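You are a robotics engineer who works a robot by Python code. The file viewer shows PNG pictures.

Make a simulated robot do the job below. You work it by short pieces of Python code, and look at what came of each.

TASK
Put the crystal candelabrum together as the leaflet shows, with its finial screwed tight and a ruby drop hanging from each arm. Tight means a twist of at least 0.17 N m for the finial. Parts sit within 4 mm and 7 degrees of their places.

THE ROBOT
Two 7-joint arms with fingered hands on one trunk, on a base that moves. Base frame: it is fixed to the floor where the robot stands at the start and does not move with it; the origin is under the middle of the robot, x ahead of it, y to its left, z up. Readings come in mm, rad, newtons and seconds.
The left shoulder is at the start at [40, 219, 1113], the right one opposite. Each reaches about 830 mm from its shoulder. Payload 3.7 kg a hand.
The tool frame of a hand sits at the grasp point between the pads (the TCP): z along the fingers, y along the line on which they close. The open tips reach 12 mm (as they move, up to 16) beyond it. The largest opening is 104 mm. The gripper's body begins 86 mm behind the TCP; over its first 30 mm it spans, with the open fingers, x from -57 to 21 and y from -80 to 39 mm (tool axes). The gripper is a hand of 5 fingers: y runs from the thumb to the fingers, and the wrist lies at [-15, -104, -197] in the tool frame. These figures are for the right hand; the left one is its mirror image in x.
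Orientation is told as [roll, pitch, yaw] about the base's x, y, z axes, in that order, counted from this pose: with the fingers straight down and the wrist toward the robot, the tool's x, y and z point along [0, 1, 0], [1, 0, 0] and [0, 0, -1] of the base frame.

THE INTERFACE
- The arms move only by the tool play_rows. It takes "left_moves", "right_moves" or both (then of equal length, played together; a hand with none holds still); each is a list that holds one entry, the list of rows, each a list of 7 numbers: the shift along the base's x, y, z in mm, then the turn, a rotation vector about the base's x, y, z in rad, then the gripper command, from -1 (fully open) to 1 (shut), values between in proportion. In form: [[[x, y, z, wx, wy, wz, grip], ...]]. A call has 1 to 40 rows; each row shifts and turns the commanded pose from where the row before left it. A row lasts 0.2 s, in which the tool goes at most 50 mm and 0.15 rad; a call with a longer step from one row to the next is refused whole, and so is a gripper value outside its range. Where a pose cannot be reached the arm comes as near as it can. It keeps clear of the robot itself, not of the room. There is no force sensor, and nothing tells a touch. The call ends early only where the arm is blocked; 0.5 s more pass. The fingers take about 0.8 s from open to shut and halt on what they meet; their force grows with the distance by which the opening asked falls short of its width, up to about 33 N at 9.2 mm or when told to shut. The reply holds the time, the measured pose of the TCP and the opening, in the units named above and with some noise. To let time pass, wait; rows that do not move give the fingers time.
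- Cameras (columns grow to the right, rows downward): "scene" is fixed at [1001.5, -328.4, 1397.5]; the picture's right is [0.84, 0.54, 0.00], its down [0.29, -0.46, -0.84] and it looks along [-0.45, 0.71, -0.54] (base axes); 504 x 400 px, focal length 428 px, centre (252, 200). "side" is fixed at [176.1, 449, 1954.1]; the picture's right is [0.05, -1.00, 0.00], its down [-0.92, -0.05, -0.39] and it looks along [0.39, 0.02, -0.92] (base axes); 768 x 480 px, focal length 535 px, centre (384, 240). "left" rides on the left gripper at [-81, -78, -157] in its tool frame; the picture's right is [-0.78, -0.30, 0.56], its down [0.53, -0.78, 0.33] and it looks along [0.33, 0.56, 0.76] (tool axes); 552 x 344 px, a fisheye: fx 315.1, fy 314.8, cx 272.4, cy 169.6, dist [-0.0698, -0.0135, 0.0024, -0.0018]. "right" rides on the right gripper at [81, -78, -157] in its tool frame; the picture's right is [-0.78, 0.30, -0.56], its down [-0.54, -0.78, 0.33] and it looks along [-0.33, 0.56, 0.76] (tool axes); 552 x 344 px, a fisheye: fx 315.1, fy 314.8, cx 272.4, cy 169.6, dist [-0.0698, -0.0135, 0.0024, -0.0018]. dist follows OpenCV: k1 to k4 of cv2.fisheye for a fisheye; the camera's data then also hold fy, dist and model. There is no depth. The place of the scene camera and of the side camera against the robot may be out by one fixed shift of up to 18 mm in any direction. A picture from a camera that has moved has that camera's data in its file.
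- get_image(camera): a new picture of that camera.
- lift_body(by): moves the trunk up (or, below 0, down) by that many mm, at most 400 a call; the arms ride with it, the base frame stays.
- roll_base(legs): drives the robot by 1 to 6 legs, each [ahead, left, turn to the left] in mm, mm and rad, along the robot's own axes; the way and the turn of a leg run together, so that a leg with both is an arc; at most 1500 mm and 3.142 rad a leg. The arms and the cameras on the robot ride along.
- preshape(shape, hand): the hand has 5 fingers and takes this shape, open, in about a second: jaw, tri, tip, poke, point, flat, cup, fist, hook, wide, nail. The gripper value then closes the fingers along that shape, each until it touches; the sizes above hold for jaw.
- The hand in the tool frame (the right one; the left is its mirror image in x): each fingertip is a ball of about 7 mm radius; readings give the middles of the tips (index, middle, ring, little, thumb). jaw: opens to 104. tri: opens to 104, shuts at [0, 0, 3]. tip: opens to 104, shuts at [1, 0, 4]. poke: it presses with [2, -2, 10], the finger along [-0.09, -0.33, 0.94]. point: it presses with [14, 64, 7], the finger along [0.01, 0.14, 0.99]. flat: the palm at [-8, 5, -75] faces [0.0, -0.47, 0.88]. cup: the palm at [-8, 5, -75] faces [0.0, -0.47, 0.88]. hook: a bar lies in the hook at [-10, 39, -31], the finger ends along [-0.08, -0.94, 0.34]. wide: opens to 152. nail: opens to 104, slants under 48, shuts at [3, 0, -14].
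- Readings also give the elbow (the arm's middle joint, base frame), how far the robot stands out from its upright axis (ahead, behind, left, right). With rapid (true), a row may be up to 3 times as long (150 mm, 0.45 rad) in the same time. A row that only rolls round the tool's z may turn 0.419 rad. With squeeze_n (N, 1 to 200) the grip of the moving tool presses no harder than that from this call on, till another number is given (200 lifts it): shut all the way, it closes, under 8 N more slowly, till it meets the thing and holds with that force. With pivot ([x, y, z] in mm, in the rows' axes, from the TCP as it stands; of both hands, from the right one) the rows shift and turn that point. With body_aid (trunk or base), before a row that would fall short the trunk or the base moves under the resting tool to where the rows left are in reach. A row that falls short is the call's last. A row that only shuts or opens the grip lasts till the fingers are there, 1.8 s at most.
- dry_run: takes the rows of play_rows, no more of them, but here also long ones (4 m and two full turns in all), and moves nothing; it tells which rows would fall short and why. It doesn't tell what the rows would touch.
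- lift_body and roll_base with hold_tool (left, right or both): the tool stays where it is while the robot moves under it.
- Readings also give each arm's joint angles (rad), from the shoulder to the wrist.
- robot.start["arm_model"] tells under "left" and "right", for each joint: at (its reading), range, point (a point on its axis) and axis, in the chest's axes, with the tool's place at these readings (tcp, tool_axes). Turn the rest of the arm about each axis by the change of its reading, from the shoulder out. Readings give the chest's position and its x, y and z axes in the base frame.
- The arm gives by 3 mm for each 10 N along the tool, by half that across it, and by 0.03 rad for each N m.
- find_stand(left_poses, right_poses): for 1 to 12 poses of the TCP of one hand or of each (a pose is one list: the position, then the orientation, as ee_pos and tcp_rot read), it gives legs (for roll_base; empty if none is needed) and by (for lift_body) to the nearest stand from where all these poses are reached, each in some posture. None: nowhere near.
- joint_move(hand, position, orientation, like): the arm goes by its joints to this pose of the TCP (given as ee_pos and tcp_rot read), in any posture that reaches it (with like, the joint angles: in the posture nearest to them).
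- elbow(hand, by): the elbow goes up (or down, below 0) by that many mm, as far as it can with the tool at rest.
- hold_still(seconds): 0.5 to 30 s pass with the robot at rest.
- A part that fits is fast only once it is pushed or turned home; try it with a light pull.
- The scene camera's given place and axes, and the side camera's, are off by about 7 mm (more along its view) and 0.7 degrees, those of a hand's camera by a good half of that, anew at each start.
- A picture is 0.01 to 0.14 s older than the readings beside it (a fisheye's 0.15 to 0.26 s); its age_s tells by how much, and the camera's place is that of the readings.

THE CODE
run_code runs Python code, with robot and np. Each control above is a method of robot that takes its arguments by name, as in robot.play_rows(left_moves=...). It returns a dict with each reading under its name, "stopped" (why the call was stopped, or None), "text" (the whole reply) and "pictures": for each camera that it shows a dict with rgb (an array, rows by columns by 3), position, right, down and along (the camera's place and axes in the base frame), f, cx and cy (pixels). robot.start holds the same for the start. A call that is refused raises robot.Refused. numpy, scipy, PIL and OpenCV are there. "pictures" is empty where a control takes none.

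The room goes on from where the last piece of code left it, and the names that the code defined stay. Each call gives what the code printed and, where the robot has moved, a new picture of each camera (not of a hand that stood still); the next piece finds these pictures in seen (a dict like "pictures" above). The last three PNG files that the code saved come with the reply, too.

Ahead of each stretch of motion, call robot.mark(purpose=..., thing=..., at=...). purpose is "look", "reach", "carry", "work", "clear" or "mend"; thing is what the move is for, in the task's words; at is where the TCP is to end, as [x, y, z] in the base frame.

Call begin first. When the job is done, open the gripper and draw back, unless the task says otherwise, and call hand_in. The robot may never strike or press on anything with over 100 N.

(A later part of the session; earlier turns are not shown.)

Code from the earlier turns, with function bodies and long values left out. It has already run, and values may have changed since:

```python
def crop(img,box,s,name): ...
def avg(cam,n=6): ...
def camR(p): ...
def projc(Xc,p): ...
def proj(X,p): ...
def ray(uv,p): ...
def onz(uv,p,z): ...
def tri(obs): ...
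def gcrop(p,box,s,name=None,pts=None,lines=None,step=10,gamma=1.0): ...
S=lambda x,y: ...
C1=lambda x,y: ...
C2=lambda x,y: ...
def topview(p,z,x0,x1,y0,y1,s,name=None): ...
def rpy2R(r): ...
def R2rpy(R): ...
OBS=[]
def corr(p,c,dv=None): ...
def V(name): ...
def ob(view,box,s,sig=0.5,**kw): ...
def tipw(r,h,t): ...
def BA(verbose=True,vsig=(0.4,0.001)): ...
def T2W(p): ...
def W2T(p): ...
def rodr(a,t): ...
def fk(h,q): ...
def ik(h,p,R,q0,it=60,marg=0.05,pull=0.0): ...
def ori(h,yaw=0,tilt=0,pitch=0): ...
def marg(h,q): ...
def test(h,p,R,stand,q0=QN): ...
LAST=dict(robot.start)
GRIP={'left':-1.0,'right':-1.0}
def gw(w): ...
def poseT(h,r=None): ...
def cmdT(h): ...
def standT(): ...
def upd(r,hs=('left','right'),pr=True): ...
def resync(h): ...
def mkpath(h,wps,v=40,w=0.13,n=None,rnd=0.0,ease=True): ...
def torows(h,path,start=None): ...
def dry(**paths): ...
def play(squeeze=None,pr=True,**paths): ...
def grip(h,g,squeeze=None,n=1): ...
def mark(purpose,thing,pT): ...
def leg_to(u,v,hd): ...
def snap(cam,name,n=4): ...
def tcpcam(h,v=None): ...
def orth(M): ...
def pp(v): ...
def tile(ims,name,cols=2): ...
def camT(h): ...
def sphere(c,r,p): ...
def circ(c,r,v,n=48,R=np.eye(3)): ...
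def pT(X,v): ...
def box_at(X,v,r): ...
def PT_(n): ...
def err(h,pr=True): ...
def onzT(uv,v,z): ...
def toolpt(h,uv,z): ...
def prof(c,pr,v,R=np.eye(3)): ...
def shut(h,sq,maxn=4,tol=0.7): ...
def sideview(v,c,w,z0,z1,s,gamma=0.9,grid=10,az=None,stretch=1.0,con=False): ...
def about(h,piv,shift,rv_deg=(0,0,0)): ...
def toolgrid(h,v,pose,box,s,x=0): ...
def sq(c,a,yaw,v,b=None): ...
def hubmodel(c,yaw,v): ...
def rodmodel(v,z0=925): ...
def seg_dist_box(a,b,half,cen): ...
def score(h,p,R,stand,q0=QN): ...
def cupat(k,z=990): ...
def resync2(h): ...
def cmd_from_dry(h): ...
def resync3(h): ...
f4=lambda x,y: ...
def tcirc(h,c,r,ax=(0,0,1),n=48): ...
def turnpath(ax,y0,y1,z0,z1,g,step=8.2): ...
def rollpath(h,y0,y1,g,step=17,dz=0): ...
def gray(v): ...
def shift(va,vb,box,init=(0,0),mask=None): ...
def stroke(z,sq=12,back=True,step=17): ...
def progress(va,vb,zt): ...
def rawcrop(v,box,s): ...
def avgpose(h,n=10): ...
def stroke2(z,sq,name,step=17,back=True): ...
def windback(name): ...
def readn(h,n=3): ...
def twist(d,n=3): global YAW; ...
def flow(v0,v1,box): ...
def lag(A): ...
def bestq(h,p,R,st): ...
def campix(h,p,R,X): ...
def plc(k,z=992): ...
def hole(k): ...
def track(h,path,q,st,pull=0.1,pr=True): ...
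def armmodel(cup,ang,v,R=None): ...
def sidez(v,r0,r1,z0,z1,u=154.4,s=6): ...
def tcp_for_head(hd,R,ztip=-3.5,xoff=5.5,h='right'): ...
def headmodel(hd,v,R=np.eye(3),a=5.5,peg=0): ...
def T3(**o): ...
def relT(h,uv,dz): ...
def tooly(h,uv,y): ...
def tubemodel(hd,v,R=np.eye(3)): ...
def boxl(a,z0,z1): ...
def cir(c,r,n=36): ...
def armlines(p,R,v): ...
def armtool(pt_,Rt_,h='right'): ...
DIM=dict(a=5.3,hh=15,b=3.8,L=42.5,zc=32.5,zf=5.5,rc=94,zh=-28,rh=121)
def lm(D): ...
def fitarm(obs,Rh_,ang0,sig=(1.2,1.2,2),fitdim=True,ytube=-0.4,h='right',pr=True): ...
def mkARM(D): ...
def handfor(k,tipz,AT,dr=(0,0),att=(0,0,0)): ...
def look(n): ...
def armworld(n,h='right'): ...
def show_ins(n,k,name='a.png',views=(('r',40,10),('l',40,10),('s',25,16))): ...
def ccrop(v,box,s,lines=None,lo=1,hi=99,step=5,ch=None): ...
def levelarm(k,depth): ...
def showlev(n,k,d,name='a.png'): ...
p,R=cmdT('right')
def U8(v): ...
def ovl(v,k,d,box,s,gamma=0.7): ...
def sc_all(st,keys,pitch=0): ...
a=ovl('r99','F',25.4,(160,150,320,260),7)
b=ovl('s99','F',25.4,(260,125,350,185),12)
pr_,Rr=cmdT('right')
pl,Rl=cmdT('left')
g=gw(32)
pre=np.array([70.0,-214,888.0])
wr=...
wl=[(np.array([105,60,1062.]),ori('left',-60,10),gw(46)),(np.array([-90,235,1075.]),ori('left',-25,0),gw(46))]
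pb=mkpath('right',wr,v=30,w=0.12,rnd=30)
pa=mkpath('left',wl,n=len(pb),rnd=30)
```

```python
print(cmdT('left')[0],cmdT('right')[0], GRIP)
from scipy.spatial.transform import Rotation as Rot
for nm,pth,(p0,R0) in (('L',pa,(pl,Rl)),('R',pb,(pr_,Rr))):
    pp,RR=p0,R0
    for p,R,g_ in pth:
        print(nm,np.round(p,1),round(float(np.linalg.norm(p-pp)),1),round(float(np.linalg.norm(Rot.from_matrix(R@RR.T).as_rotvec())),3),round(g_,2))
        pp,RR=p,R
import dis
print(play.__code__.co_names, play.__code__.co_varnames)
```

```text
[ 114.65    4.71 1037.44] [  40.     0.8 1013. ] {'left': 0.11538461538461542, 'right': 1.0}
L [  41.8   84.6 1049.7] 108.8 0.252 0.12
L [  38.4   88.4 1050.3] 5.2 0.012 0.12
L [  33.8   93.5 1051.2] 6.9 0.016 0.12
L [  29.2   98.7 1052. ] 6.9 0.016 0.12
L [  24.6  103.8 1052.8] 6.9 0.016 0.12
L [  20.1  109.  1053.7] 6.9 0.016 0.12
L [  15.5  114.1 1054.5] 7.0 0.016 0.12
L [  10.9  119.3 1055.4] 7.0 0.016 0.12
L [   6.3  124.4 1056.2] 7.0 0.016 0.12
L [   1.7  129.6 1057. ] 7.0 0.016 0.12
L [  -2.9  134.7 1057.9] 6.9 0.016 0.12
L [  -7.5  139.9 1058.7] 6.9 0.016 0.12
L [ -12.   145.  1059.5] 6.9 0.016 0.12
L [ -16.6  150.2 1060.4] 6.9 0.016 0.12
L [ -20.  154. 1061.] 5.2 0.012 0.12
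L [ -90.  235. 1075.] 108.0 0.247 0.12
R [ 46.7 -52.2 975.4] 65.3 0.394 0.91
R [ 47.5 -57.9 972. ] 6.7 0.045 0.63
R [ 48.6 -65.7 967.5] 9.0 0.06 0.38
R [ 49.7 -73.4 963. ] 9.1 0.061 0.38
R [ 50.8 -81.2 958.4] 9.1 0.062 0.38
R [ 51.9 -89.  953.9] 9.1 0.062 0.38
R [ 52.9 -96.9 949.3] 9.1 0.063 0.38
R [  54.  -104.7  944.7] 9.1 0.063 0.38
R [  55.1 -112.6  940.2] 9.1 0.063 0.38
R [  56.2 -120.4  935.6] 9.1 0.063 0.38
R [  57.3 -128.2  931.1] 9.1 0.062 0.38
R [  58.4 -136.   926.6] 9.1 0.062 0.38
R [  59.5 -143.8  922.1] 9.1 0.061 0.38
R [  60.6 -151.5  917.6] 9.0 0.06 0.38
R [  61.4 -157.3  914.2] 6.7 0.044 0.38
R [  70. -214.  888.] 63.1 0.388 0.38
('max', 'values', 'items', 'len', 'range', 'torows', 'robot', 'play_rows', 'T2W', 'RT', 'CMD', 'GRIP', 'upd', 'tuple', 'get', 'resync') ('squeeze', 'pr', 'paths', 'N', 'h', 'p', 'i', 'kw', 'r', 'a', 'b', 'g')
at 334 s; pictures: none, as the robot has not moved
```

```python
from scipy.spatial import cKDTree
def seg(a,b,r,r2=None,step=5):
    a=np.array(a,float);b=np.array(b,float); n=max(2,int(np.linalg.norm(b-a)/step)+1); t=np.linspace(0,1,n)[:,None]
    r2=r if r2 is None else r2
    return np.c_[a+(b-a)*t, r+(r2-r)*t]
def handpts(h,g,shape='tri'):
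    w=(1-g)/2*104; y=w/2+7; S={}
    fing=[(8.5,'index'),(-9,'middle')] if shape=='tri' else ([(1,'index')] if shape in('tip','nail') else [(6,'index'),(-11,'middle'),(-27,'ring'),(-42,'little')])
    for x,nm in fing:
        S[nm]=np.r_[seg((x,y,3.5),(x,max(y+8,30),-32),7,9.5),seg((x,max(y+8,30),-32),(x,30,-80),9.5,10)]
    S['thumb']=np.r_[seg((0,-y,2),(0,-max(y+7,28),-35),7,11),seg((0,-max(y+7,28),-35),(0,-48,-80),11,18)]
    if shape!='jaw':
        xs=[-27,-46] if shape=='tri' else [-10,-27,-46]
        S['folded']=np.vstack([np.r_[seg((x,-6,-59),(x,18,-42),8,9.5),seg((x,18,-42),(x,30,-80),9.5,10)] for x in xs])
    S['palm']=np.vstack([np.r_[seg((x,25,-90),(x,-45,-125),14,18)] for x in (-43,-28,-10,8)]+[seg((-15,-50,-125),(-15,-104,-197),36,42)])
    S['cam']=np.r_[seg((81,-78,-157),(81,-86,-170),20),seg((70,-86,-170),(10,-95,-180),12)]
    if h=='left':
        for k in S: S[k]=S[k]*np.array([-1,1,1,1])
    return S
def armpts(p,ang):
    # p head top, ang azimuth (deg) of the arm
    d=np.array([np.cos(np.radians(ang)),np.sin(np.radians(ang)),0]); Z=np.array([0,0,1.])
    f=lambda r,z: p+d*r+Z*z
    tube=[(5,-5),(14,0),(24,2),(35,-2),(45,-14),(56,-27),(70,-31),(84,-25),(92,-10),(93.5,4)]
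    o=[seg(f(0,-5),f(0,-12),6.5)]+[seg(f(*a),f(*b),4.3) for a,b in zip(tube[:-1],tube[1:])]
    t=np.cross(Z,d)
    for a in np.linspace(0,2*np.pi,12,endpoint=False):
        e=d*np.cos(a)+t*np.sin(a)
        o.append(seg(f(93.5,6)+9*e,f(93.5,29)+9*e,3,step=4)); o.append(np.r_[f(93.5,4)+15*e,2.5][None])
    o+= [seg(f(90,-20),f(105,-38),2,step=3),seg(f(105,-38),f(121,-28),2,step=3)]
    return np.vstack(o)
def ringpts(c,r,rr,n=24):
    a=np.linspace(0,2*np.pi,n,endpoint=False); return np.c_[c[0]+r*np.cos(a),c[1]+r*np.sin(a),np.full(n,c[2]),np.full(n,rr)]
SC={}
cx,cy=2.5,1.5
SC['finial']=np.r_[seg((cx,cy,1015),(cx,cy,1028),12.5,step=2),seg((cx,cy,1036),(cx,cy,1060),9,1,step=2)]
SC['crystal']=np.r_[seg((cx,cy,962),(cx,cy,985),11,19,step=2),seg((cx,cy,985),(cx,cy,1012),19,11,step=2)]
SC['hub']=np.array([[cx+a,cy+b,z,4] for a in np.linspace(-29,29,9) for b in np.linspace(-29,29,9) for z in (951.5,942,932,922)])
SC['column']=np.r_[seg((cx,cy,835),(cx,cy,910),27),ringpts((cx,cy,822),28,6)]
SC['marble']=np.array([[a,b,811,6] for a in np.linspace(-58,58,12) for b in np.linspace(-58,58,12)])
AZ={'R':-90,'F':0,'L':90,'N':180}
def mounted(k): 
    d=np.array([np.cos(np.radians(AZ[k])),np.sin(np.radians(AZ[k])),0]); return armpts(np.array([cx,cy,972.])+24*d,AZ[k])
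SC['armF']=mounted('F')
for i,u in ((1,-97.6),(2,-12.6),(3,70)): SC['arm%d'%i]=armpts(np.array([u,-195,848.5]),-90)
for i,v in enumerate((300,240,181,121)): SC['candle%d'%i]=np.r_[seg((261,v,800),(261,v,885),8.5),seg((261,v,795),(261,v,810),17),seg((261,v,889),(261,v,899),1.5)]
a_=np.array([144,393,782.]);b_=np.array([269,480,1041.]);c_=np.array([-97,732,782.])
SC['leaflet']=np.array([np.r_[a_+(b_-a_)*s+(c_-a_)*t,6] for s in np.linspace(0,1,25) for t in np.linspace(0,1,30)])
def clear(h,path,shape='tri',skip=(),thr=25,extra=None,sub=2):
    p0,R0=cmdT(h); res={}
    pp=[(p0,R0,GRIP[h])]+list(path)
    for i in range(1,len(pp)):
        for s in np.linspace(0,1,sub+1)[1:]:
            p=pp[i-1][0]*(1-s)+pp[i][0]*s
            R=Rot.from_rotvec(s*Rot.from_matrix(pp[i][1]@pp[i-1][1].T).as_rotvec()).as_matrix()@pp[i-1][1]
            H=handpts(h,pp[i][2],shape)
            if extra is not None: H['load']=extra
            for hn,A in H.items():
                W=A[:,:3]@R.T+p
                zmin=(W[:,2]-A[:,3]).min()-789.5
                if zmin<res.get('mat',(1e9,))[0]: res['mat']=(zmin,hn,i)
                for on,B in SC.items():
                    if on in skip: continue
                    if np.linalg.norm(B[:,:3].mean(0)-W.mean(0))>450: continue
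                    D=np.linalg.norm(W[:,None]-B[None,:,:3],axis=2)-A[:,3][:,None]-B[:,3][None]
                    m=D.min()
                    if m<res.get(on,(1e9,))[0]: res[on]=(m,hn,i)
    print(h,len(path),'rows; close:',{k:(round(float(v[0]),1),v[1],v[2]) for k,v in res.items() if v[0]<thr})
def steps(h,path):
    pp,RR=cmdT(h); mx=0;mr=0
    for p,R,g_ in path:
        mx=max(mx,np.linalg.norm(p-pp)); mr=max(mr,np.linalg.norm(Rot.from_matrix(R@RR.T).as_rotvec())); pp,RR=p,R
    return round(float(mx),1),round(float(mr),3)
pb=mkpath('right',wr,v=30,w=0.12,rnd=0.8)
pa=mkpath('left',wl,n=len(pb),rnd=0.8)
print(steps('left',pa),steps('right',pb))
for p,R,g_ in pb: print(np.round(p),end=' ')
clear('left',pa); clear('right',pb)
```

```text
(23.1, 0.056) (28.9, 0.119)
[  42.   -6. 1015.] [  47.  -25. 1021.] [  52.  -47. 1024.] [  55.  -64. 1021.] [  57.  -79. 1016.] [  59.  -93. 1011.] [  61. -107. 1007.] [  63. -122. 1002.] [  65. -136.  997.] [  67. -151.  991.] [  69. -165.  983.] [  70. -178.  965.] [  70. -190.  941.] [  70. -202.  914.] [  70. -211.  895.] [  70. -214.  888.] left 16 rows; close: {}
right 16 rows; close: {'finial': (9.6, 'index', 1), 'crystal': (10.7, 'index', 1)}
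at 334 s; pictures: none, as the robot has not moved
```

```python
mark('reach','arm',pre)
play(left=pa,right=pb)
look(100)
err('right')
def standarm(u,v=-195,z=848.5): 
    p,R=levelarm('R',0); return np.array([u,v,z]),R
p,R=standarm(70)
a=gcrop(V('r100'),(170,170,350,300),8,lines=armlines(p,R,'r100'),gamma=0.7)
a.save('a100.png')
```

```text
t=338.6 left T [ -90.95  236.64 1074.1 ] d [-0.95  1.64 -0.9 ] drot [-8.96 -7.28 91.93] w 46.7 q [ 2.47  1.12 -2.15  2.27  1.59 -1.02  0.72] elb [-347.  534. 1265.] chest 1160.5
t=338.6 right T [  69.98 -212.3   890.1 ] d [-0.02  1.7   2.1 ] drot [-4.92 -0.49 92.55] w 32.8 q [ 0.85  0.72 -0.77  1.73  0.6  -1.44  0.63] elb [-259. -379.  997.] chest 1160.5
right cam-based TCP [  69.98 -213.22  889.7 ] err [-0.02  0.78  1.7 ] [0.19 0.12 0.22]
at 339 s; pictures: scene, right, left, side, a100.png
```

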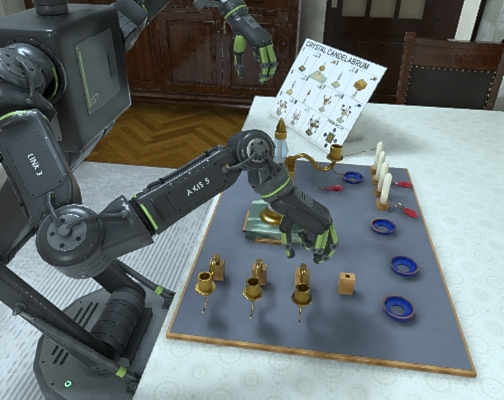

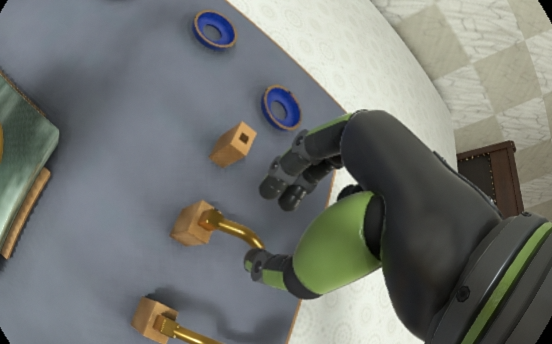

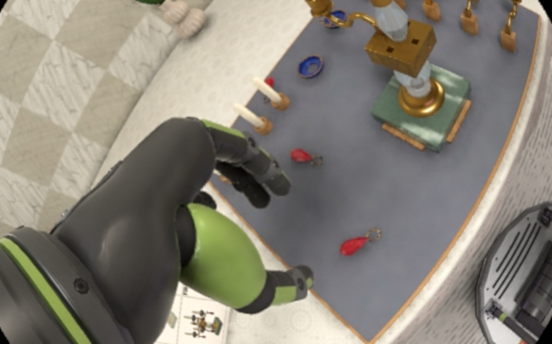

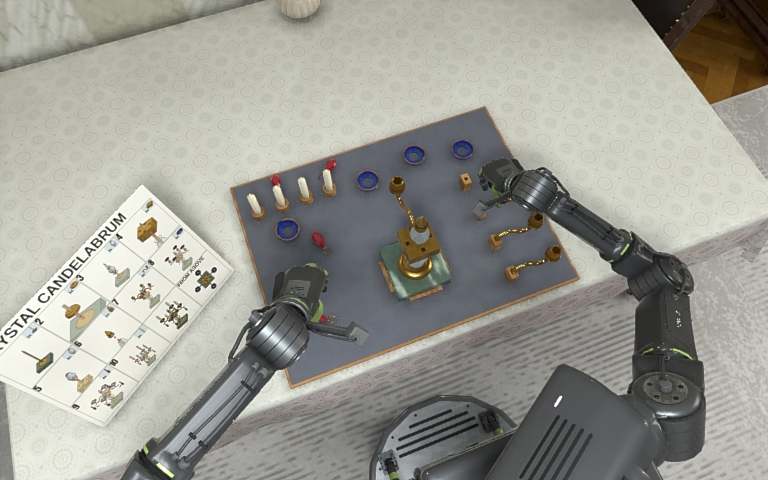

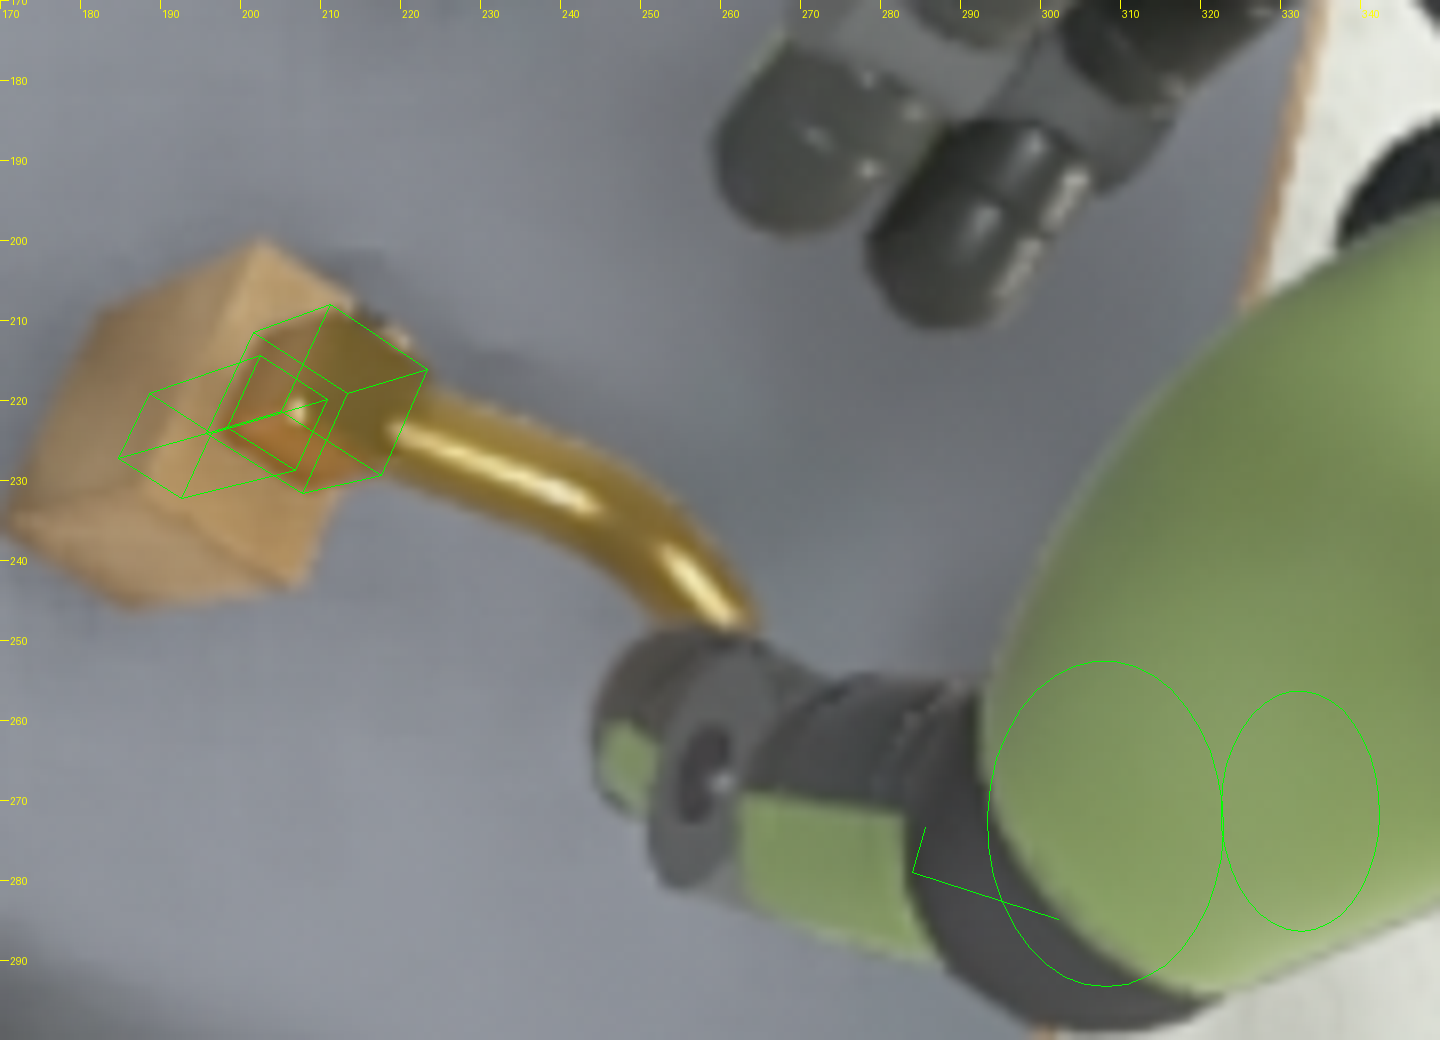

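```python
import types
mine={'R0','p0','P','AZ','SC','cx','cy','seg','steps','RR','pp','a_','b_','c_','g','pre','pl','Rl','Rr','pr_','tipF','ims','im','L','f','nm','am','t0','o','st','q','s','k','n','Rot','R','p','a','b','R1','p1','pa','pb','r_','u','v','i','wr','wl','time','os','dis','clear','mounted','armpts','ringpts','handpts','ovl','U8','standarm','g_','pth'}
def gl(co):
    out={i.argval for i in dis.get_instructions(co) if i.opname in('LOAD_GLOBAL','LOAD_NAME')}
    for c in co.co_consts:
        if isinstance(c,types.CodeType): out|=gl(c)
    return out
for nm_,fn in list(globals().items()):
    if isinstance(fn,types.FunctionType) and fn.__globals__ is globals():
        u_=gl(fn.__code__)&mine
        if u_: print(nm_,fn.__code__.co_filename,u_)
```

```text
rpy2R code7 {'Rot', 'R0'}
R2rpy code7 {'Rot', 'R0'}
corr code7 {'Rot'}
ik code8 {'Rot'}
ori code9 {'Rot', 'R0'}
test code9 {'Rot'}
upd code10 {'Rot'}
mkpath code10 {'Rot'}
torows code10 {'Rot'}
err code19 {'Rot'}
about code42 {'Rot'}
sq code47 {'Rot'}
hubmodel code50 {'Rot'}
score code59 {'Rot'}
resync2 code60 {'Rot'}
stroke code73 {'Rot'}
avgpose code79 {'Rot'}
readn code84 {'Rot'}
track code100 {'Rot'}
armmodel code102 {'Rot'}
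fitarm code127 {'Rot'}
handfor code127 {'Rot'}
levelarm code132 {'Rot'}
sc_all code157 {'P'}
handpts code162 {'seg'}
armpts code162 {'seg'}
mounted code162 {'armpts', 'AZ', 'cy', 'cx'}
clear code162 {'Rot', 'handpts', 'SC'}
steps code162 {'Rot'}
gl code164 {'dis'}
at 339 s; pictures: none, as the robot has not moved
```

```python
R0=np.array([[0,1,0],[1,0,0],[0,0,-1.]])
print(np.abs(ori('right',0,-6)-wr[-1][1]).max())
print(cmdT('right'),poseT('right'))
print(cmdT('left'),poseT('left'))
print(LAST['right_fingertips'])
# keep protected copy
R0_keep=R0.copy()
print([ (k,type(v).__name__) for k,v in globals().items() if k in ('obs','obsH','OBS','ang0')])
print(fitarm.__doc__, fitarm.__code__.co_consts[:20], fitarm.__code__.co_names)
```

```text
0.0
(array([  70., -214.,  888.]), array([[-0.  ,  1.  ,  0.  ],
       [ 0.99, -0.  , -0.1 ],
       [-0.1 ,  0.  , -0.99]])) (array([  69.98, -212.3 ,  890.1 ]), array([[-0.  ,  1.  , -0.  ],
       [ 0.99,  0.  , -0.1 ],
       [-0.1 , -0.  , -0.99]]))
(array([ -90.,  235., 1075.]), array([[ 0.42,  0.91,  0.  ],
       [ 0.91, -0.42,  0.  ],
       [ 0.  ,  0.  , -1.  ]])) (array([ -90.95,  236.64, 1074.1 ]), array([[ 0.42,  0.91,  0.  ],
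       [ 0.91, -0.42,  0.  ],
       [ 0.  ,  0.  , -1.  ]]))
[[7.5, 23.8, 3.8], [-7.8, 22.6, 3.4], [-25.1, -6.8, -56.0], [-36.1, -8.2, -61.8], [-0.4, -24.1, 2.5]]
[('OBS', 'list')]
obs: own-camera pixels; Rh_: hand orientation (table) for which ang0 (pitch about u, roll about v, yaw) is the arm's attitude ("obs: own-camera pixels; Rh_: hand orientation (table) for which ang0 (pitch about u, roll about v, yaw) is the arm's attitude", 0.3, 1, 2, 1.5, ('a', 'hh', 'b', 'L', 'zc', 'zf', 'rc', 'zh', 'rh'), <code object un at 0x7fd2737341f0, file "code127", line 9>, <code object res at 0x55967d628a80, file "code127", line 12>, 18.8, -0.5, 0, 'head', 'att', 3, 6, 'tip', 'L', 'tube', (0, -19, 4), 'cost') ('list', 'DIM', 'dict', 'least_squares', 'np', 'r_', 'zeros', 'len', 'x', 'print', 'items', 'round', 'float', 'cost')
at 339 s; pictures: none, as the robot has not moved
```

```python
pg=np.array([69.8,-214.5,851.0]); Rg=ori('right',0,-6)
mark('reach','arm',pg)
pb=mkpath('right',[(pg,Rg,gw(24))],v=12)
clear('right',pb)
play(right=pb)
shut('right',22)
look(101)
err('right')
p,R=standarm(70)
a=gcrop(V('r101'),(170,150,350,280),8,lines=armlines(p,R,'r101'),gamma=0.7)
a.save('a101.png')
```

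```text
right 6 rows; close: {'arm3': (7.5, 'middle', 6)}
t=340.9 right T [  70.2  -214.93  852.7 ] d [ 0.4  -0.43  1.7 ] drot [0.27 0.11 0.09] w 26.5 q [ 0.79  0.71 -0.79  1.7   0.55 -1.35  0.64] elb [-270. -376.  987.] chest 1160.5
widths [1.4, 1.4] [[10.3, 8.8, 4.0], [-4.6, 8.4, 3.9], [-24.6, -5.1, -63.5], [-35.9, -6.6, -69.7], [0.6, -8.6, 2.8]]
t=343.0 right T [  69.62 -213.79  852.  ] d [-0.18  0.71  1.  ] drot [ 0.27 -0.   -0.02] w 1.4 q [ 0.78  0.71 -0.79  1.7   0.55 -1.35  0.64] elb [-267. -379.  986.] chest 1158.2
right cam-based TCP [  69.59 -214.77  852.92] err [-0.21 -0.27  1.92] [0.2  0.09 0.05]
at 343 s; pictures: scene, right, side, a101.png
```

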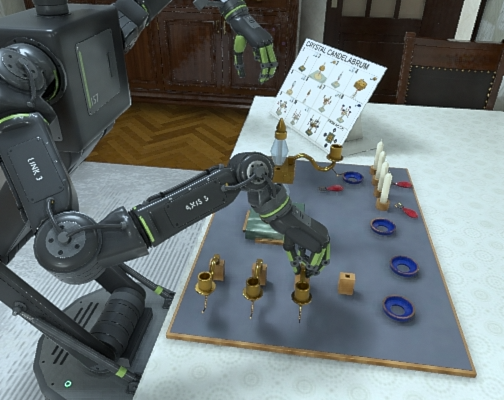

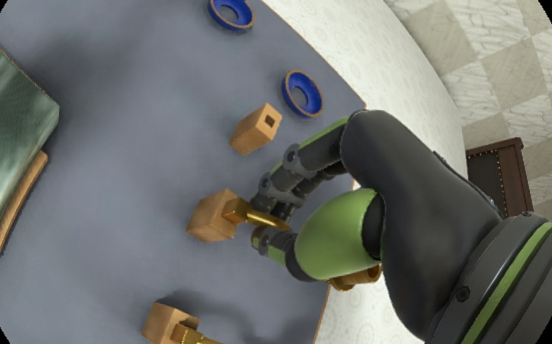

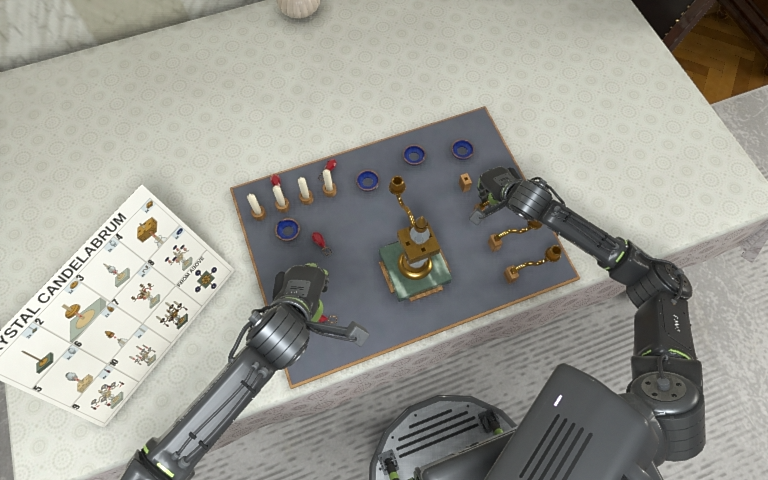

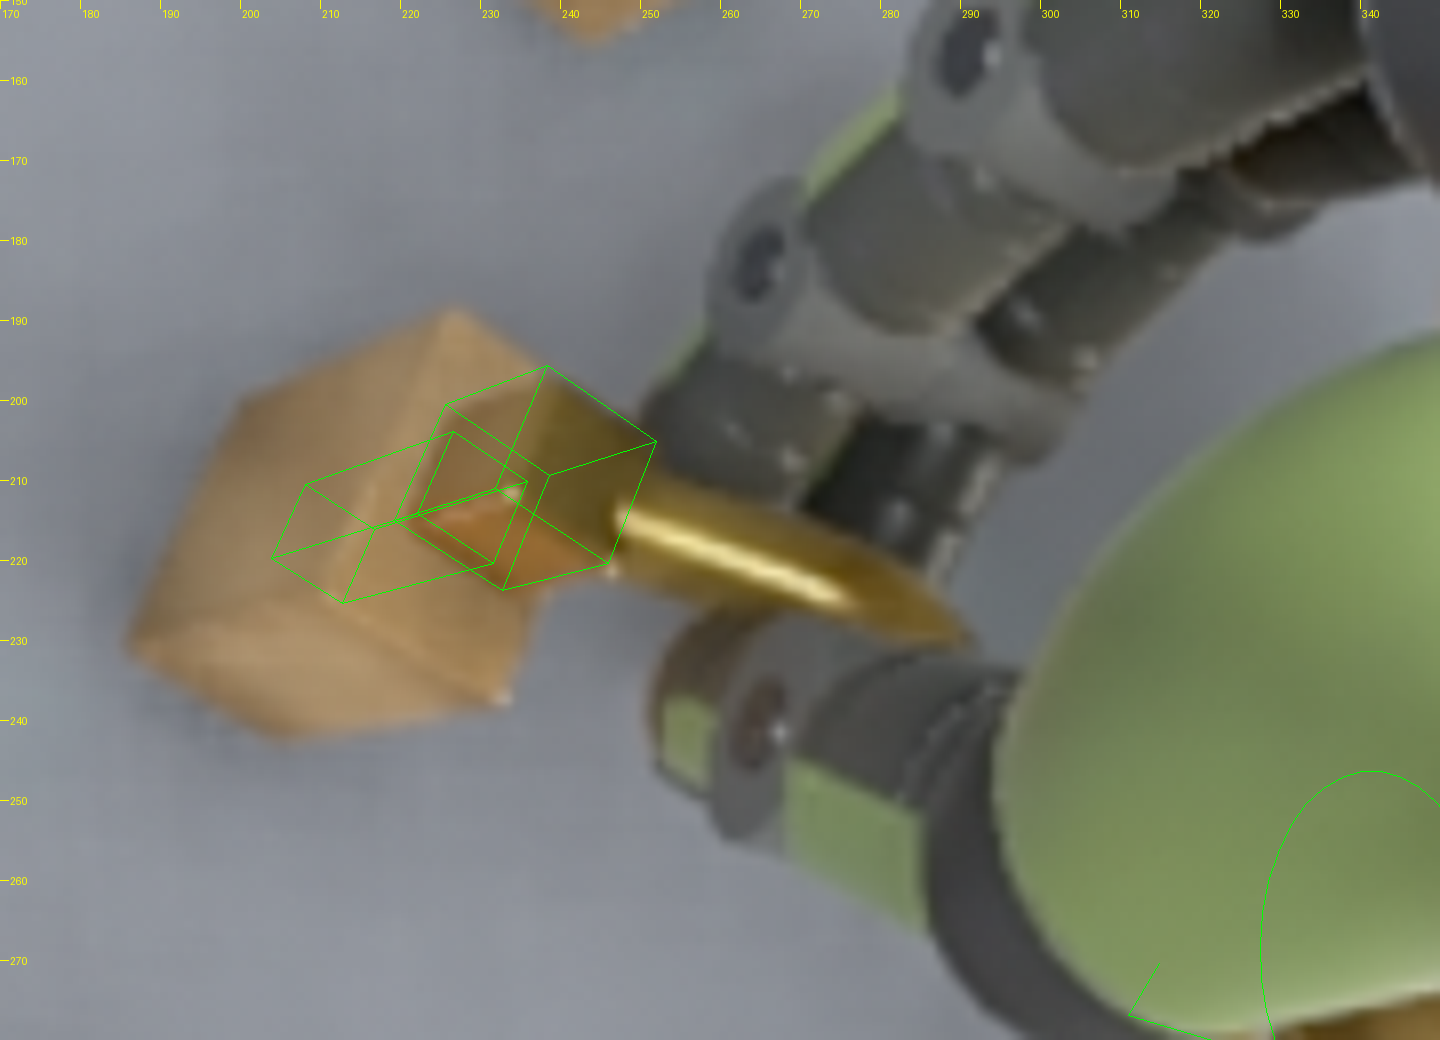

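```python
pg,Rg=cmdT('right')
mark('carry','arm',pg+np.array([0,0,36]))
pb=[(pg+np.array([0,0,z]),Rg,1.0) for z in (3,8,14,20,26,32,36)]
play(right=pb)
look(102)
err('right'); print(LAST['right_fingertips'])
p,R=standarm(70,z=848.5+36)
a=gcrop(V('r102'),(170,150,400,310),7,lines=armlines(p,R,'r102'),gamma=0.7)
a.save('a102.png')
print(OBS)
```

```text
), ('scene0', 'hubF', array([313.  , 257.71]), 0.5), ('scene0', 'hubN', array([291.14, 251.  ]), 0.5), ('scene0', 'hubL', array([305.71, 247.86]), 0.5), ('scene0', 'hubR', array([297.71, 261.43]), 0.5), ('scene0', 'cup1', array([204.71, 276.  ]), 0.5), ('scene0', 'cup2', array([253.29, 281.43]), 0.5), ('scene0', 'cup3', array([303., 287.]), 0.5), ('scene0', 'vasetop', array([227.43, 203.29]), 0.5), ('scene0', 'matFR', array([166.43, 334.29]), 0.5), ('scene0', 'matFL', array([235.71, 155.43]), 0.5), ('scene0', 'mFL', array([252.57, 200.  ]), 0.5), ('scene0', 'mBL', array([305.14, 203.14]), 0.5), ('scene0', 'mFR', array([245.14, 229.71]), 0.5), ('scene0', 'mBR', array([303.29, 233.29]), 0.5), ('scene0', 'rodfoot', array([276.71, 213.14]), 0.5), ('scene0', 'ring1', array([264.71, 177.14]), 0.5), ('scene0', 'cup4', array([354.5, 292. ]), 0.5), ('scene0', 'dish2', array([404.33, 265.  ]), 0.5), ('scene0', 'dish1', array([398.67, 306.67]), 0.5), ('scene0', 'matBR', array([476.33, 374.17]), 0.5), ('scene0', 'crtop', array([439.67, 326.33]), 0.5), ('scene0', 'collar', array([319.36, 162.64]), 0.5), ('scene0', 'dish4', array([353.09, 176.55]), 0.5), ('scene0', 'dish3', array([383.18, 225.45]), 0.5), ('scene0', 'matBL', array([407.82, 168.64]), 0.5), ('scene0', 'fintop', array([403.36, 184.55]), 0.5), ('scene0', 'ring2', array([322.91, 189.  ]), 0.5), ('right0', 'hubc', array([135.67,  13.  ]), 0.5), ('right0', 'hubF', array([142.17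,   6.5 ]), 0.5), ('right0', 'hubN', array([129.  ,  20.17]), 0.5), ('right0', 'hubL', array([125.33,   8.17]), 0.5), ('right0', 'hubR', array([146.17,  18.17]), 0.5), ('right0', 'cup1', array([221.33,  86.83]), 0.5), ('right0', 'cup2', array([223.33,  45.17]), 0.5), ('right0', 'cup3', array([225.83,  13.33]), 0.5), ('right0', 'vasetop', array([62.83, 55.5 ]), 0.5), ('right0', 'matFR', array([230., 155.]), 0.5), ('right0', 'mFL', array([16.17, 49.67]), 0.5), ('right0', 'mBR', array([101.67,   7.5 ]), 0.5), ('right0', 'rodfoot', array([58.83, 22.17]), 0.5), ('left0', 'matFL', array([298.  , 211.67]), 0.7), ('left0', 'matBL', array([180.  , 106.33]), 0.7), ('left0', 'dish4', array([225.  ,  92.17]), 0.7), ('left0', 'dish3', array([265.33,  20.17]), 0.7), ('left0', 'ring1', array([298.83, 120.33]), 0.7), ('left0', 'ring2', array([262.5,  79. ]), 0.7), ('left0', 'mBL', array([300.83,  39.67]), 0.7), ('left0', 'rodfoot', array([335.  ,  20.33]), 0.7), ('left4', 'collar', array([290.11, 251.91]), 0.5), ('left4', 'dish4', array([334.36, 154.04]), 0.5), ('left4', 'dish3', array([476.06,  89.36]), 0.5), ('left4', 'dish2', array([520.74,  72.34]), 0.5), ('left4', 'ring2', array([421.81, 212.34]), 0.5), ('left4', 'matBL', array([234.79,  81.28]), 0.5), ('left4', 'mBL', array([525.43, 213.19]), 0.5), ('left4', 'ring3', array([400.11,  72.98]), 0.5), ('left4', 'ctop1', array([260.74,  57.45]), 0.5), ('left4', 'ctop2', array([321.38,  45.11]), 0.5), ('left4', 'ctop3', array([377.55,  38.3 ]), 0.5), ('left4', 'ctop4', array([426.49,  34.47]), 0.5), ('right4', 'collar', array([218.4,  34. ]), 0.5), ('right4', 'dish4', array([270.8,  42. ]), 0.5), ('right4', 'ring1', array([165. ,  82.2]), 0.5), ('right4', 'ring2', array([251.6,  71.8]), 0.5), ('right4', 'matFL', array([100. ,  65.2]), 0.5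), ('right4', 'rodtop', array([278.6,  28. ]), 0.5), ('right4', 'rodfoot', array([251.2, 152. ]), 0.5), ('right4', 'vasetop', array([194.6, 196.4]), 0.5), ('right4', 'hubL', array([335.4, 196.4]), 0.5), ('right4', 'mFL', array([189.4, 138.8]), 0.5), ('right4', 'mBR', array([311.2, 173.2]), 0.5), ('right4', 'mFR', array([231.4, 212.4]), 0.5), ('right4', 'ctop2', array([307. ,   7.2]), 0.5), ('right4', 'ctop3', array([325.4,  21.6]), 0.5), ('right4', 'ctop4', array([344.4,  39. ]), 0.5), ('right4', 'ring3', array([343. ,  68.4]), 0.5), ('right1', 'matFL', array([107.4,   2.8]), 0.5), ('right1', 'matFR', array([332. , 115.4]), 0.5), ('right1', 'matBR', array([396. ,  29.4]), 0.5), ('right1', 'cup1', array([331.8,  49. ]), 0.5), ('right1', 'cup2', array([347.8,  33.8]), 0.5), ('right1', 'cup3', array([360.8,  22.2]), 0.5), ('right1', 'cup4', array([370.8,  12.6]), 0.5), ('right1', 'hubc', array([295.6,  14. ]), 0.5), ('right1', 'hubF', array([302.2,  12. ]), 0.5), ('right1', 'hubL', array([289. ,   9.4]), 0.5), ('right1', 'hubN', array([288.4,  15.2]), 0.5), ('right1', 'hubR', array([302.2,  18.2]), 0.5), ('scene0', 'ctop1', array([380.91, 141.55]), 0.5), ('scene0', 'ctop2', array([383.18, 151.18]), 0.5), ('scene0', 'ctop3', array([385.91, 161.64]), 0.5), ('scene0', 'ctop4', array([389.18, 173.36]), 0.5), ('scene0', 'ring3', array([399.27, 205.73]), 0.5), ('left14', 'hubc', array([400.67, 151.33]), 0.5), ('left14', 'hubF', array([390.22, 139.56]), 0.5), ('left14', 'hubR', array([413.56, 140.  ]), 0.5), ('left14', 'hubL', array([387.56, 162.67]), 0.5), ('left14', 'hubN', array([411.11, 163.78]), 0.5), ('left14', 'dish1', array([346.67,  64.67]), 0.5), ('left14', 'dish2', array([297.78, 111.78]), 0.5), ('left14', 'cup4', array([392.,  26.]), 0.5), ('left14', 'cup3', array([440.22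,  41.11]), 0.5), ('left14', 'cup1', array([545.78,  92.89]), 0.5), ('left14', 'vasetop', array([467.56, 276.67]), 0.5), ('left14', 'mBR', array([374.  , 193.33]), 0.5), ('left14', 'mFR', array([449.11, 250.  ]), 0.5), ('left14', 'mFL', array([382.44, 330.44]), 0.5), ('left14', 'mBL', array([315.56, 271.11]), 0.5), ('left14', 'rodfoot', array([377.56, 261.78]), 0.5), ('right14', 'ring1', array([165.4,  80.8]), 0.5), ('right14', 'ring2', array([252.6,  70.2]), 0.5), ('right14', 'matFL', array([100.6,  64. ]), 0.5), ('right14', 'rodfoot', array([251.6, 150.2]), 0.5), ('right14', 'vasetop', array([195. , 194.4]), 0.5), ('right14', 'hubL', array([336.4, 194.4]), 0.5), ('right14', 'mFL', array([189.8, 137.2]), 0.5), ('right14', 'mBR', array([311.8, 171.4]), 0.5), ('right14', 'mFR', array([231.8, 210.4]), 0.5), ('right14', 'ring3', array([343.6,  67. ]), 0.5), ('right14', 'mBL', array([265.4, 109.8]), 0.5), ('right14', 'col14', array([285.6,   8.6]), 0.5), ('left14', 'col14', array([277.9, 230.3]), 0.3), ('scene14', 'col14', array([282.4, 124.7]), 0.3), ('left18', 'hubc', array([342.36, 136.91]), 0.5), ('left18', 'hubF', array([330.73, 122.73]), 0.5), ('left18', 'hubR', array([360.18, 128.18]), 0.5), ('left18', 'hubL', array([323.64, 146.18]), 0.5), ('left18', 'hubN', array([354.55, 152.  ]), 0.5), ('left18', 'cup1', array([526.36, 105.82]), 0.5), ('left18', 'cup3', array([413.27,  36.36]), 0.5), ('left18', 'mBR', array([299.45, 180.18]), 0.5), ('left18', 'matFR', array([538.55, 148.73]), 0.5), ('left18', 'hBL', array([300.91, 130.  ]), 0.5), ('left18', 'hBR', array([350.  , 106.73]), 0.5), ('left18', 'hFR', array([384.91, 144.91]), 0.5), ('left18', 'hFL', array([332.73, 172.73]), 0.5), ('left18', 'head1', array([496.36, 172.18]), 0.5), ('left18', 'head2', array([434.91, 127.27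]), 0.5), ('left18', 'head3', array([373.27,  90.18]), 0.5), ('left18', 'head4', array([318.73,  60.36]), 0.5), ('left14', 'hBL', array([369.11, 150.44]), 0.5), ('left14', 'hBR', array([403.56, 120.  ]), 0.5), ('left14', 'hFR', array([434.44, 152.89]), 0.5), ('left14', 'hFL', array([397.11, 186.22]), 0.5), ('left14', 'head1', array([522.67, 166.  ]), 0.5), ('left14', 'head3', array([417.78, 106.22]), 0.5), ('left14', 'head4', array([369.56,  84.89]), 0.5), ('right0', 'hFL', array([111.33,  16.67]), 0.5), ('right0', 'hFR', array([140.33,  31.5 ]), 0.5), ('right0', 'hBR', array([158.33,  10.67]), 0.5), ('right0', 'head1', array([153.  ,  83.33]), 0.5), ('right0', 'head2', array([163.,  42.]), 0.5), ('right0', 'head3', array([171.17,  10.33]), 0.5), ('side0', 'hBL', array([440.57, 207.71]), 0.5), ('side0', 'hBR', array([469.43, 206.43]), 0.5), ('side0', 'hFR', array([473., 233.]), 0.5), ('side0', 'hFL', array([443.29, 234.  ]), 0.5), ('side0', 'head1', array([513.86, 270.29]), 0.5), ('side0', 'head2', array([497.29, 237.57]), 0.5), ('side0', 'head3', array([481.71, 205.71]), 0.5), ('side0', 'head4', array([466.43, 176.57]), 0.5)]
at 345 s; pictures: scene, right, side, a102.png
```

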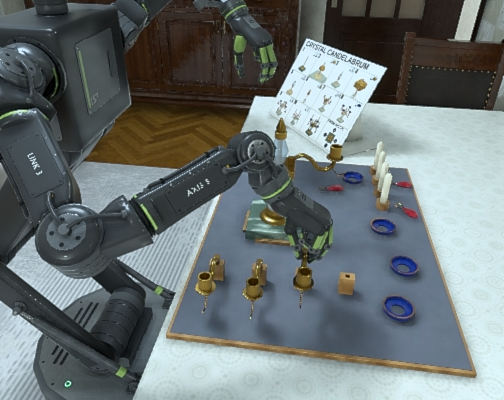

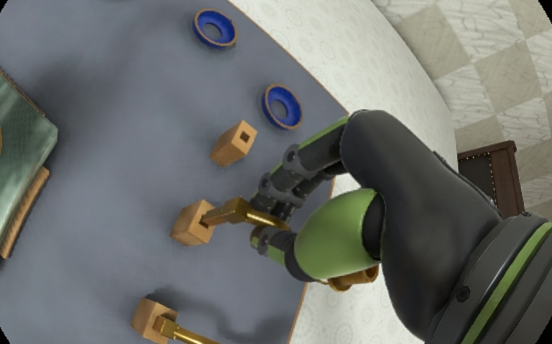

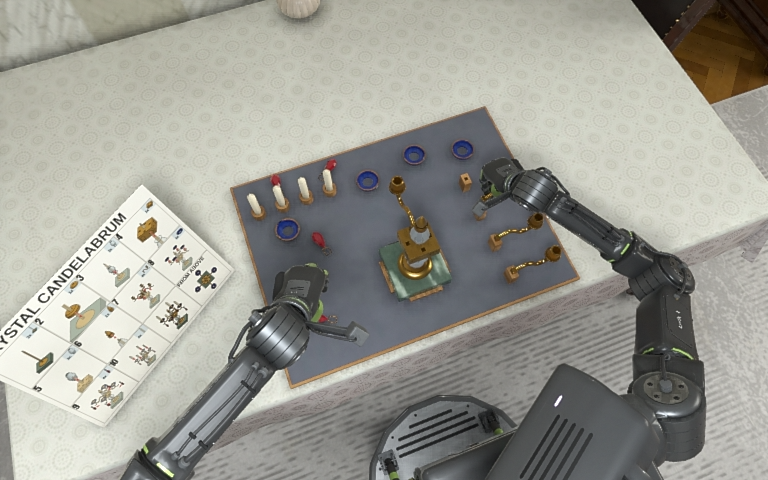

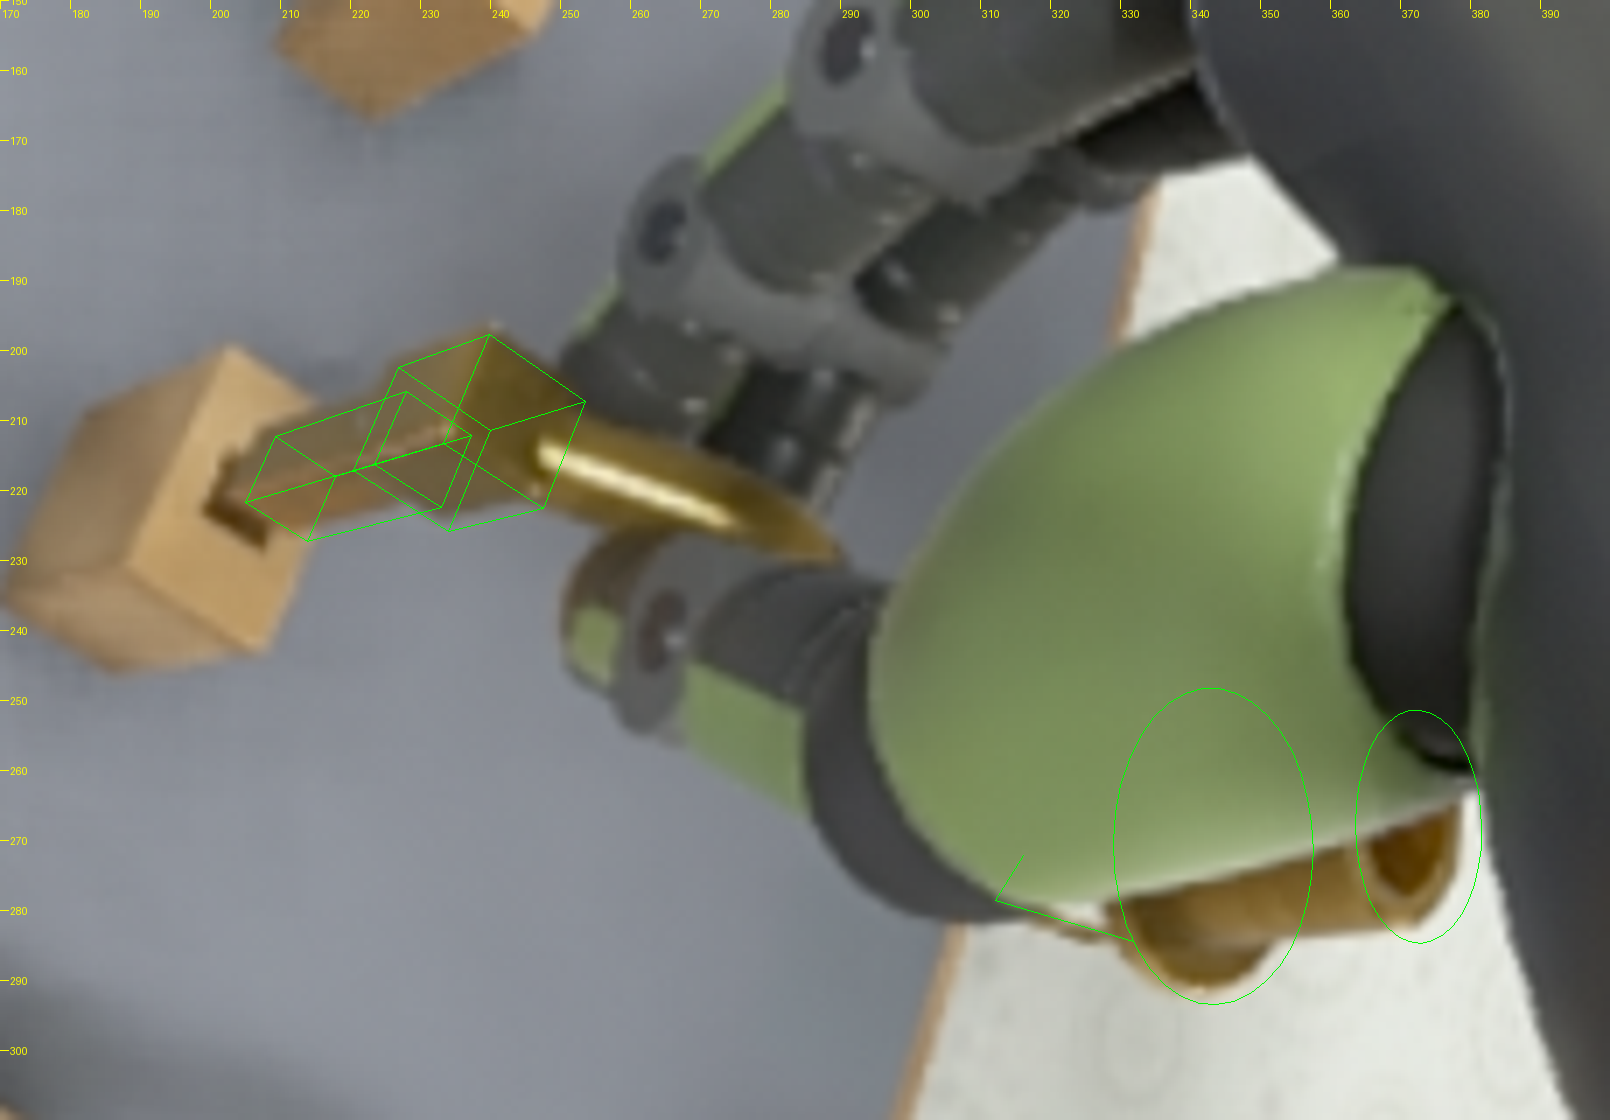

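```python
print(LAST['right_fingertips']); err('right')
print('head',flow('r101','r102',(232,198,256,222)),'tube',flow('r101','r102',(250,210,290,230)),'cup',flow('r101','r102',(335,278,380,292)))
a=gcrop(V('r101'),(195,190,265,235),12,gamma=0.7,step=5); b=gcrop(V('r102'),(195,190,265,235),12,gamma=0.7,step=5)
c=gcrop(V('r101'),(315,255,385,300),12,gamma=0.7,step=5); d=gcrop(V('r102'),(315,255,385,300),12,gamma=0.7,step=5)
tile([a,b,c,d],'b102.png',2)
```

```text
[[10.3, 8.8, 4.0], [-4.6, 8.4, 3.9], [-24.5, -5.6, -64.7], [-37.2, -5.2, -70.0], [1.7, -8.4, 3.5]]
right cam-based TCP [  70.84 -213.87  887.77] err [1.04 0.63 0.77] [0.19 0.14 0.12]
head (array([-0.21, -0.17], dtype=float32), 0.946) tube (array([-0.6 , -0.28], dtype=float32), 0.982) cup (array([-2.81,  0.12], dtype=float32), 0.989)
at 345 s; pictures: b102.png
```

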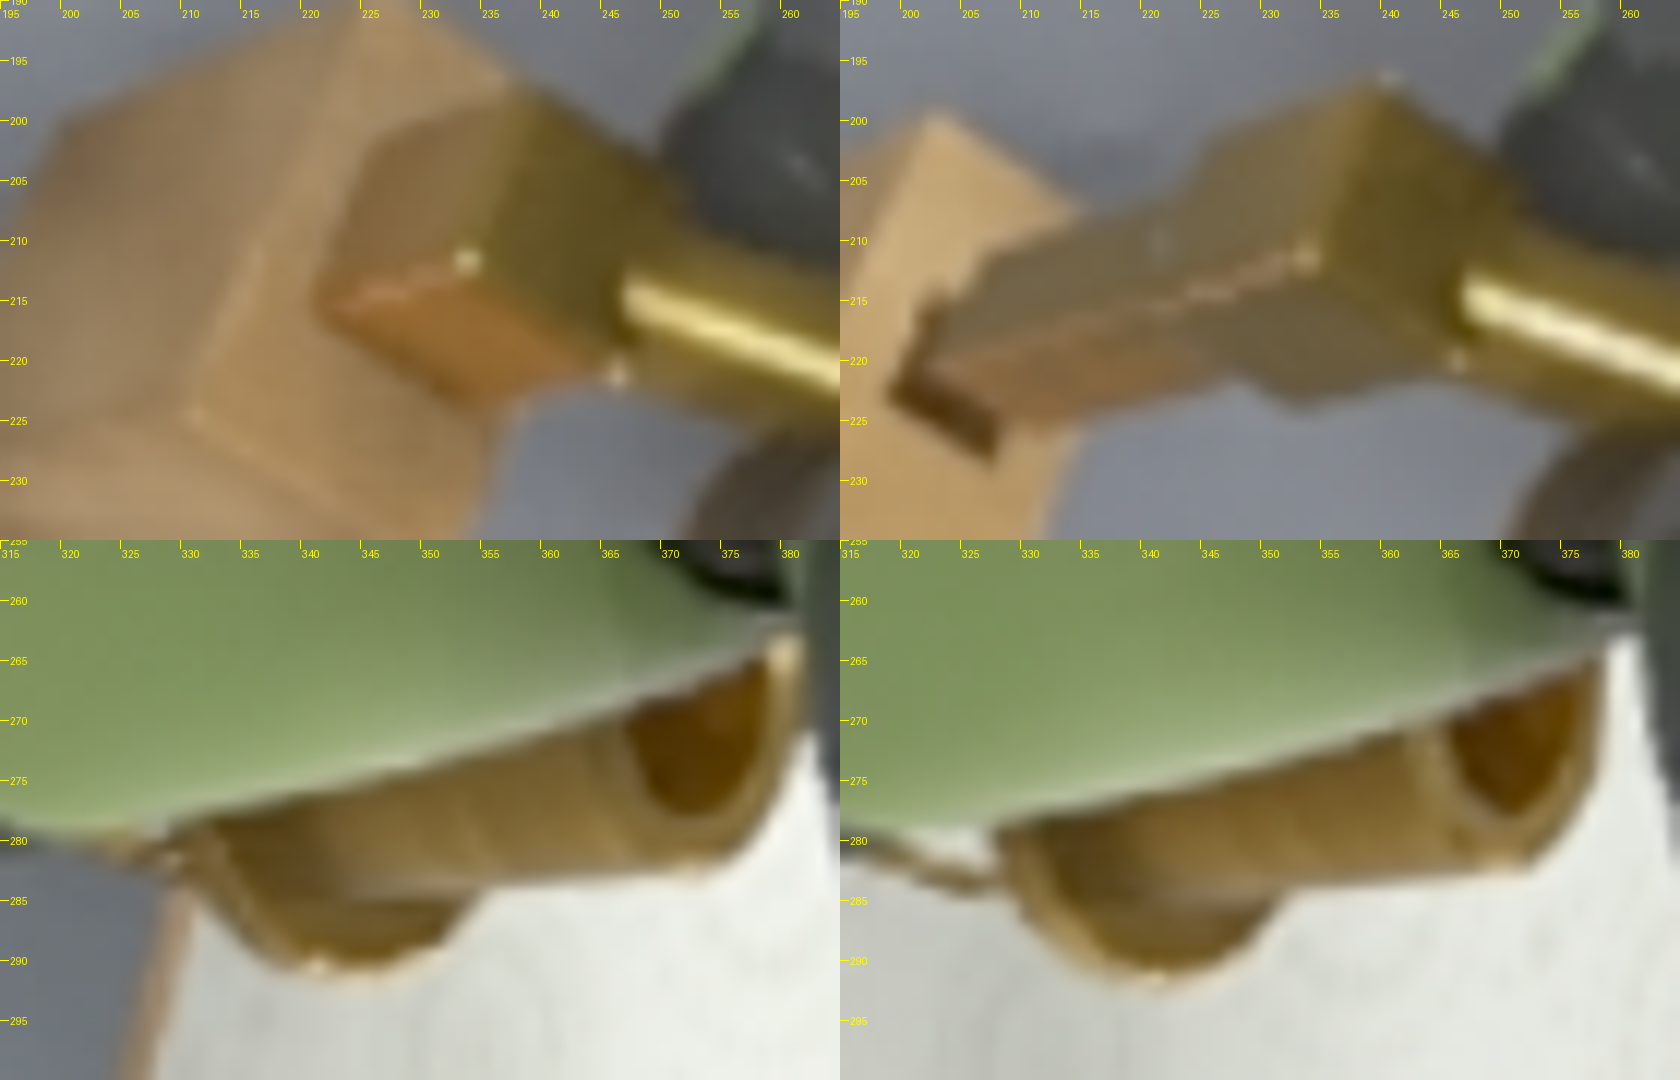

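```python
from scipy.optimize import least_squares
Rlev=levelarm('R',0)[1]
print(Rlev)
def tooledge(h,v): 
    t=tcpcam(h,v); return t[0],t[1]
def fitAT(v,obs,p_init,R_init,sig_los=0.7,sig_ang=(1.0,1.0,1.0),h='right'):
    # obs: list of (model point in arm frame, pixel)
    cam=np.array(W2T(np.array(V(v)['position']))) 
    los=(p_init-cam)/np.linalg.norm(p_init-cam)
    def res(x):
        p=p_init+x[:3]; R=Rot.from_rotvec(np.radians(x[3:])).as_matrix()@R_init
        r=[(np.array(pT(p+R@np.array(m),v))-np.array(uv))/s for m,uv,s in obs]
        return np.r_[np.concatenate(r),x[:3]@los/sig_los,x[3:]/np.array(sig_ang)]
    s=least_squares(res,np.zeros(6)); x=s.x
    print('x',x,'res',np.round(s.fun,1))
    return p_init+x[:3],Rot.from_rotvec(np.radians(x[3:])).as_matrix()@R_init
a_h=DIM['a']; b_h=DIM['b']; Lh=DIM['L']; hh=DIM['hh']
p,R=standarm(70,z=848.5+35)
for m in [(-a_h,a_h,0),(a_h,a_h,0),(-a_h,-a_h,0),(-a_h,-a_h,-hh),(a_h,a_h,-hh),(-b_h,b_h,-Lh),(b_h,b_h,-Lh),(-b_h,-b_h,-Lh),(0,-DIM['rc'],DIM['zc']),(0,-DIM['rc'],DIM['zf'])]:
    print(np.round(m,1),np.round(pT(p+R@np.array(m),'r102'),1))
```

```text
[[1. 0. 0.]
 [0. 1. 0.]
 [0. 0. 1.]]
[-5.5  5.5  0. ] [232.5 213.6]
[5.5 5.5 0. ] [239.  198.1]
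[-5.5 -5.5  0. ] [246.6 222.9]
[ -5.5  -5.5 -15. ] [233.3 226.1]
[  5.5   5.5 -15. ] [226.2 202.8]
[ -3.9   3.9 -40.4] [204.4 221.9]
[  3.9   3.9 -40.4] [208.7 212.6]
[ -3.9  -3.9 -40.4] [213.2 227.5]
[  0.  -93.5  31.5] [371.9 268.2]
[  0.  -93.5   5.4] [343.1 271.1]
at 345 s; pictures: none, as the robot has not moved
```

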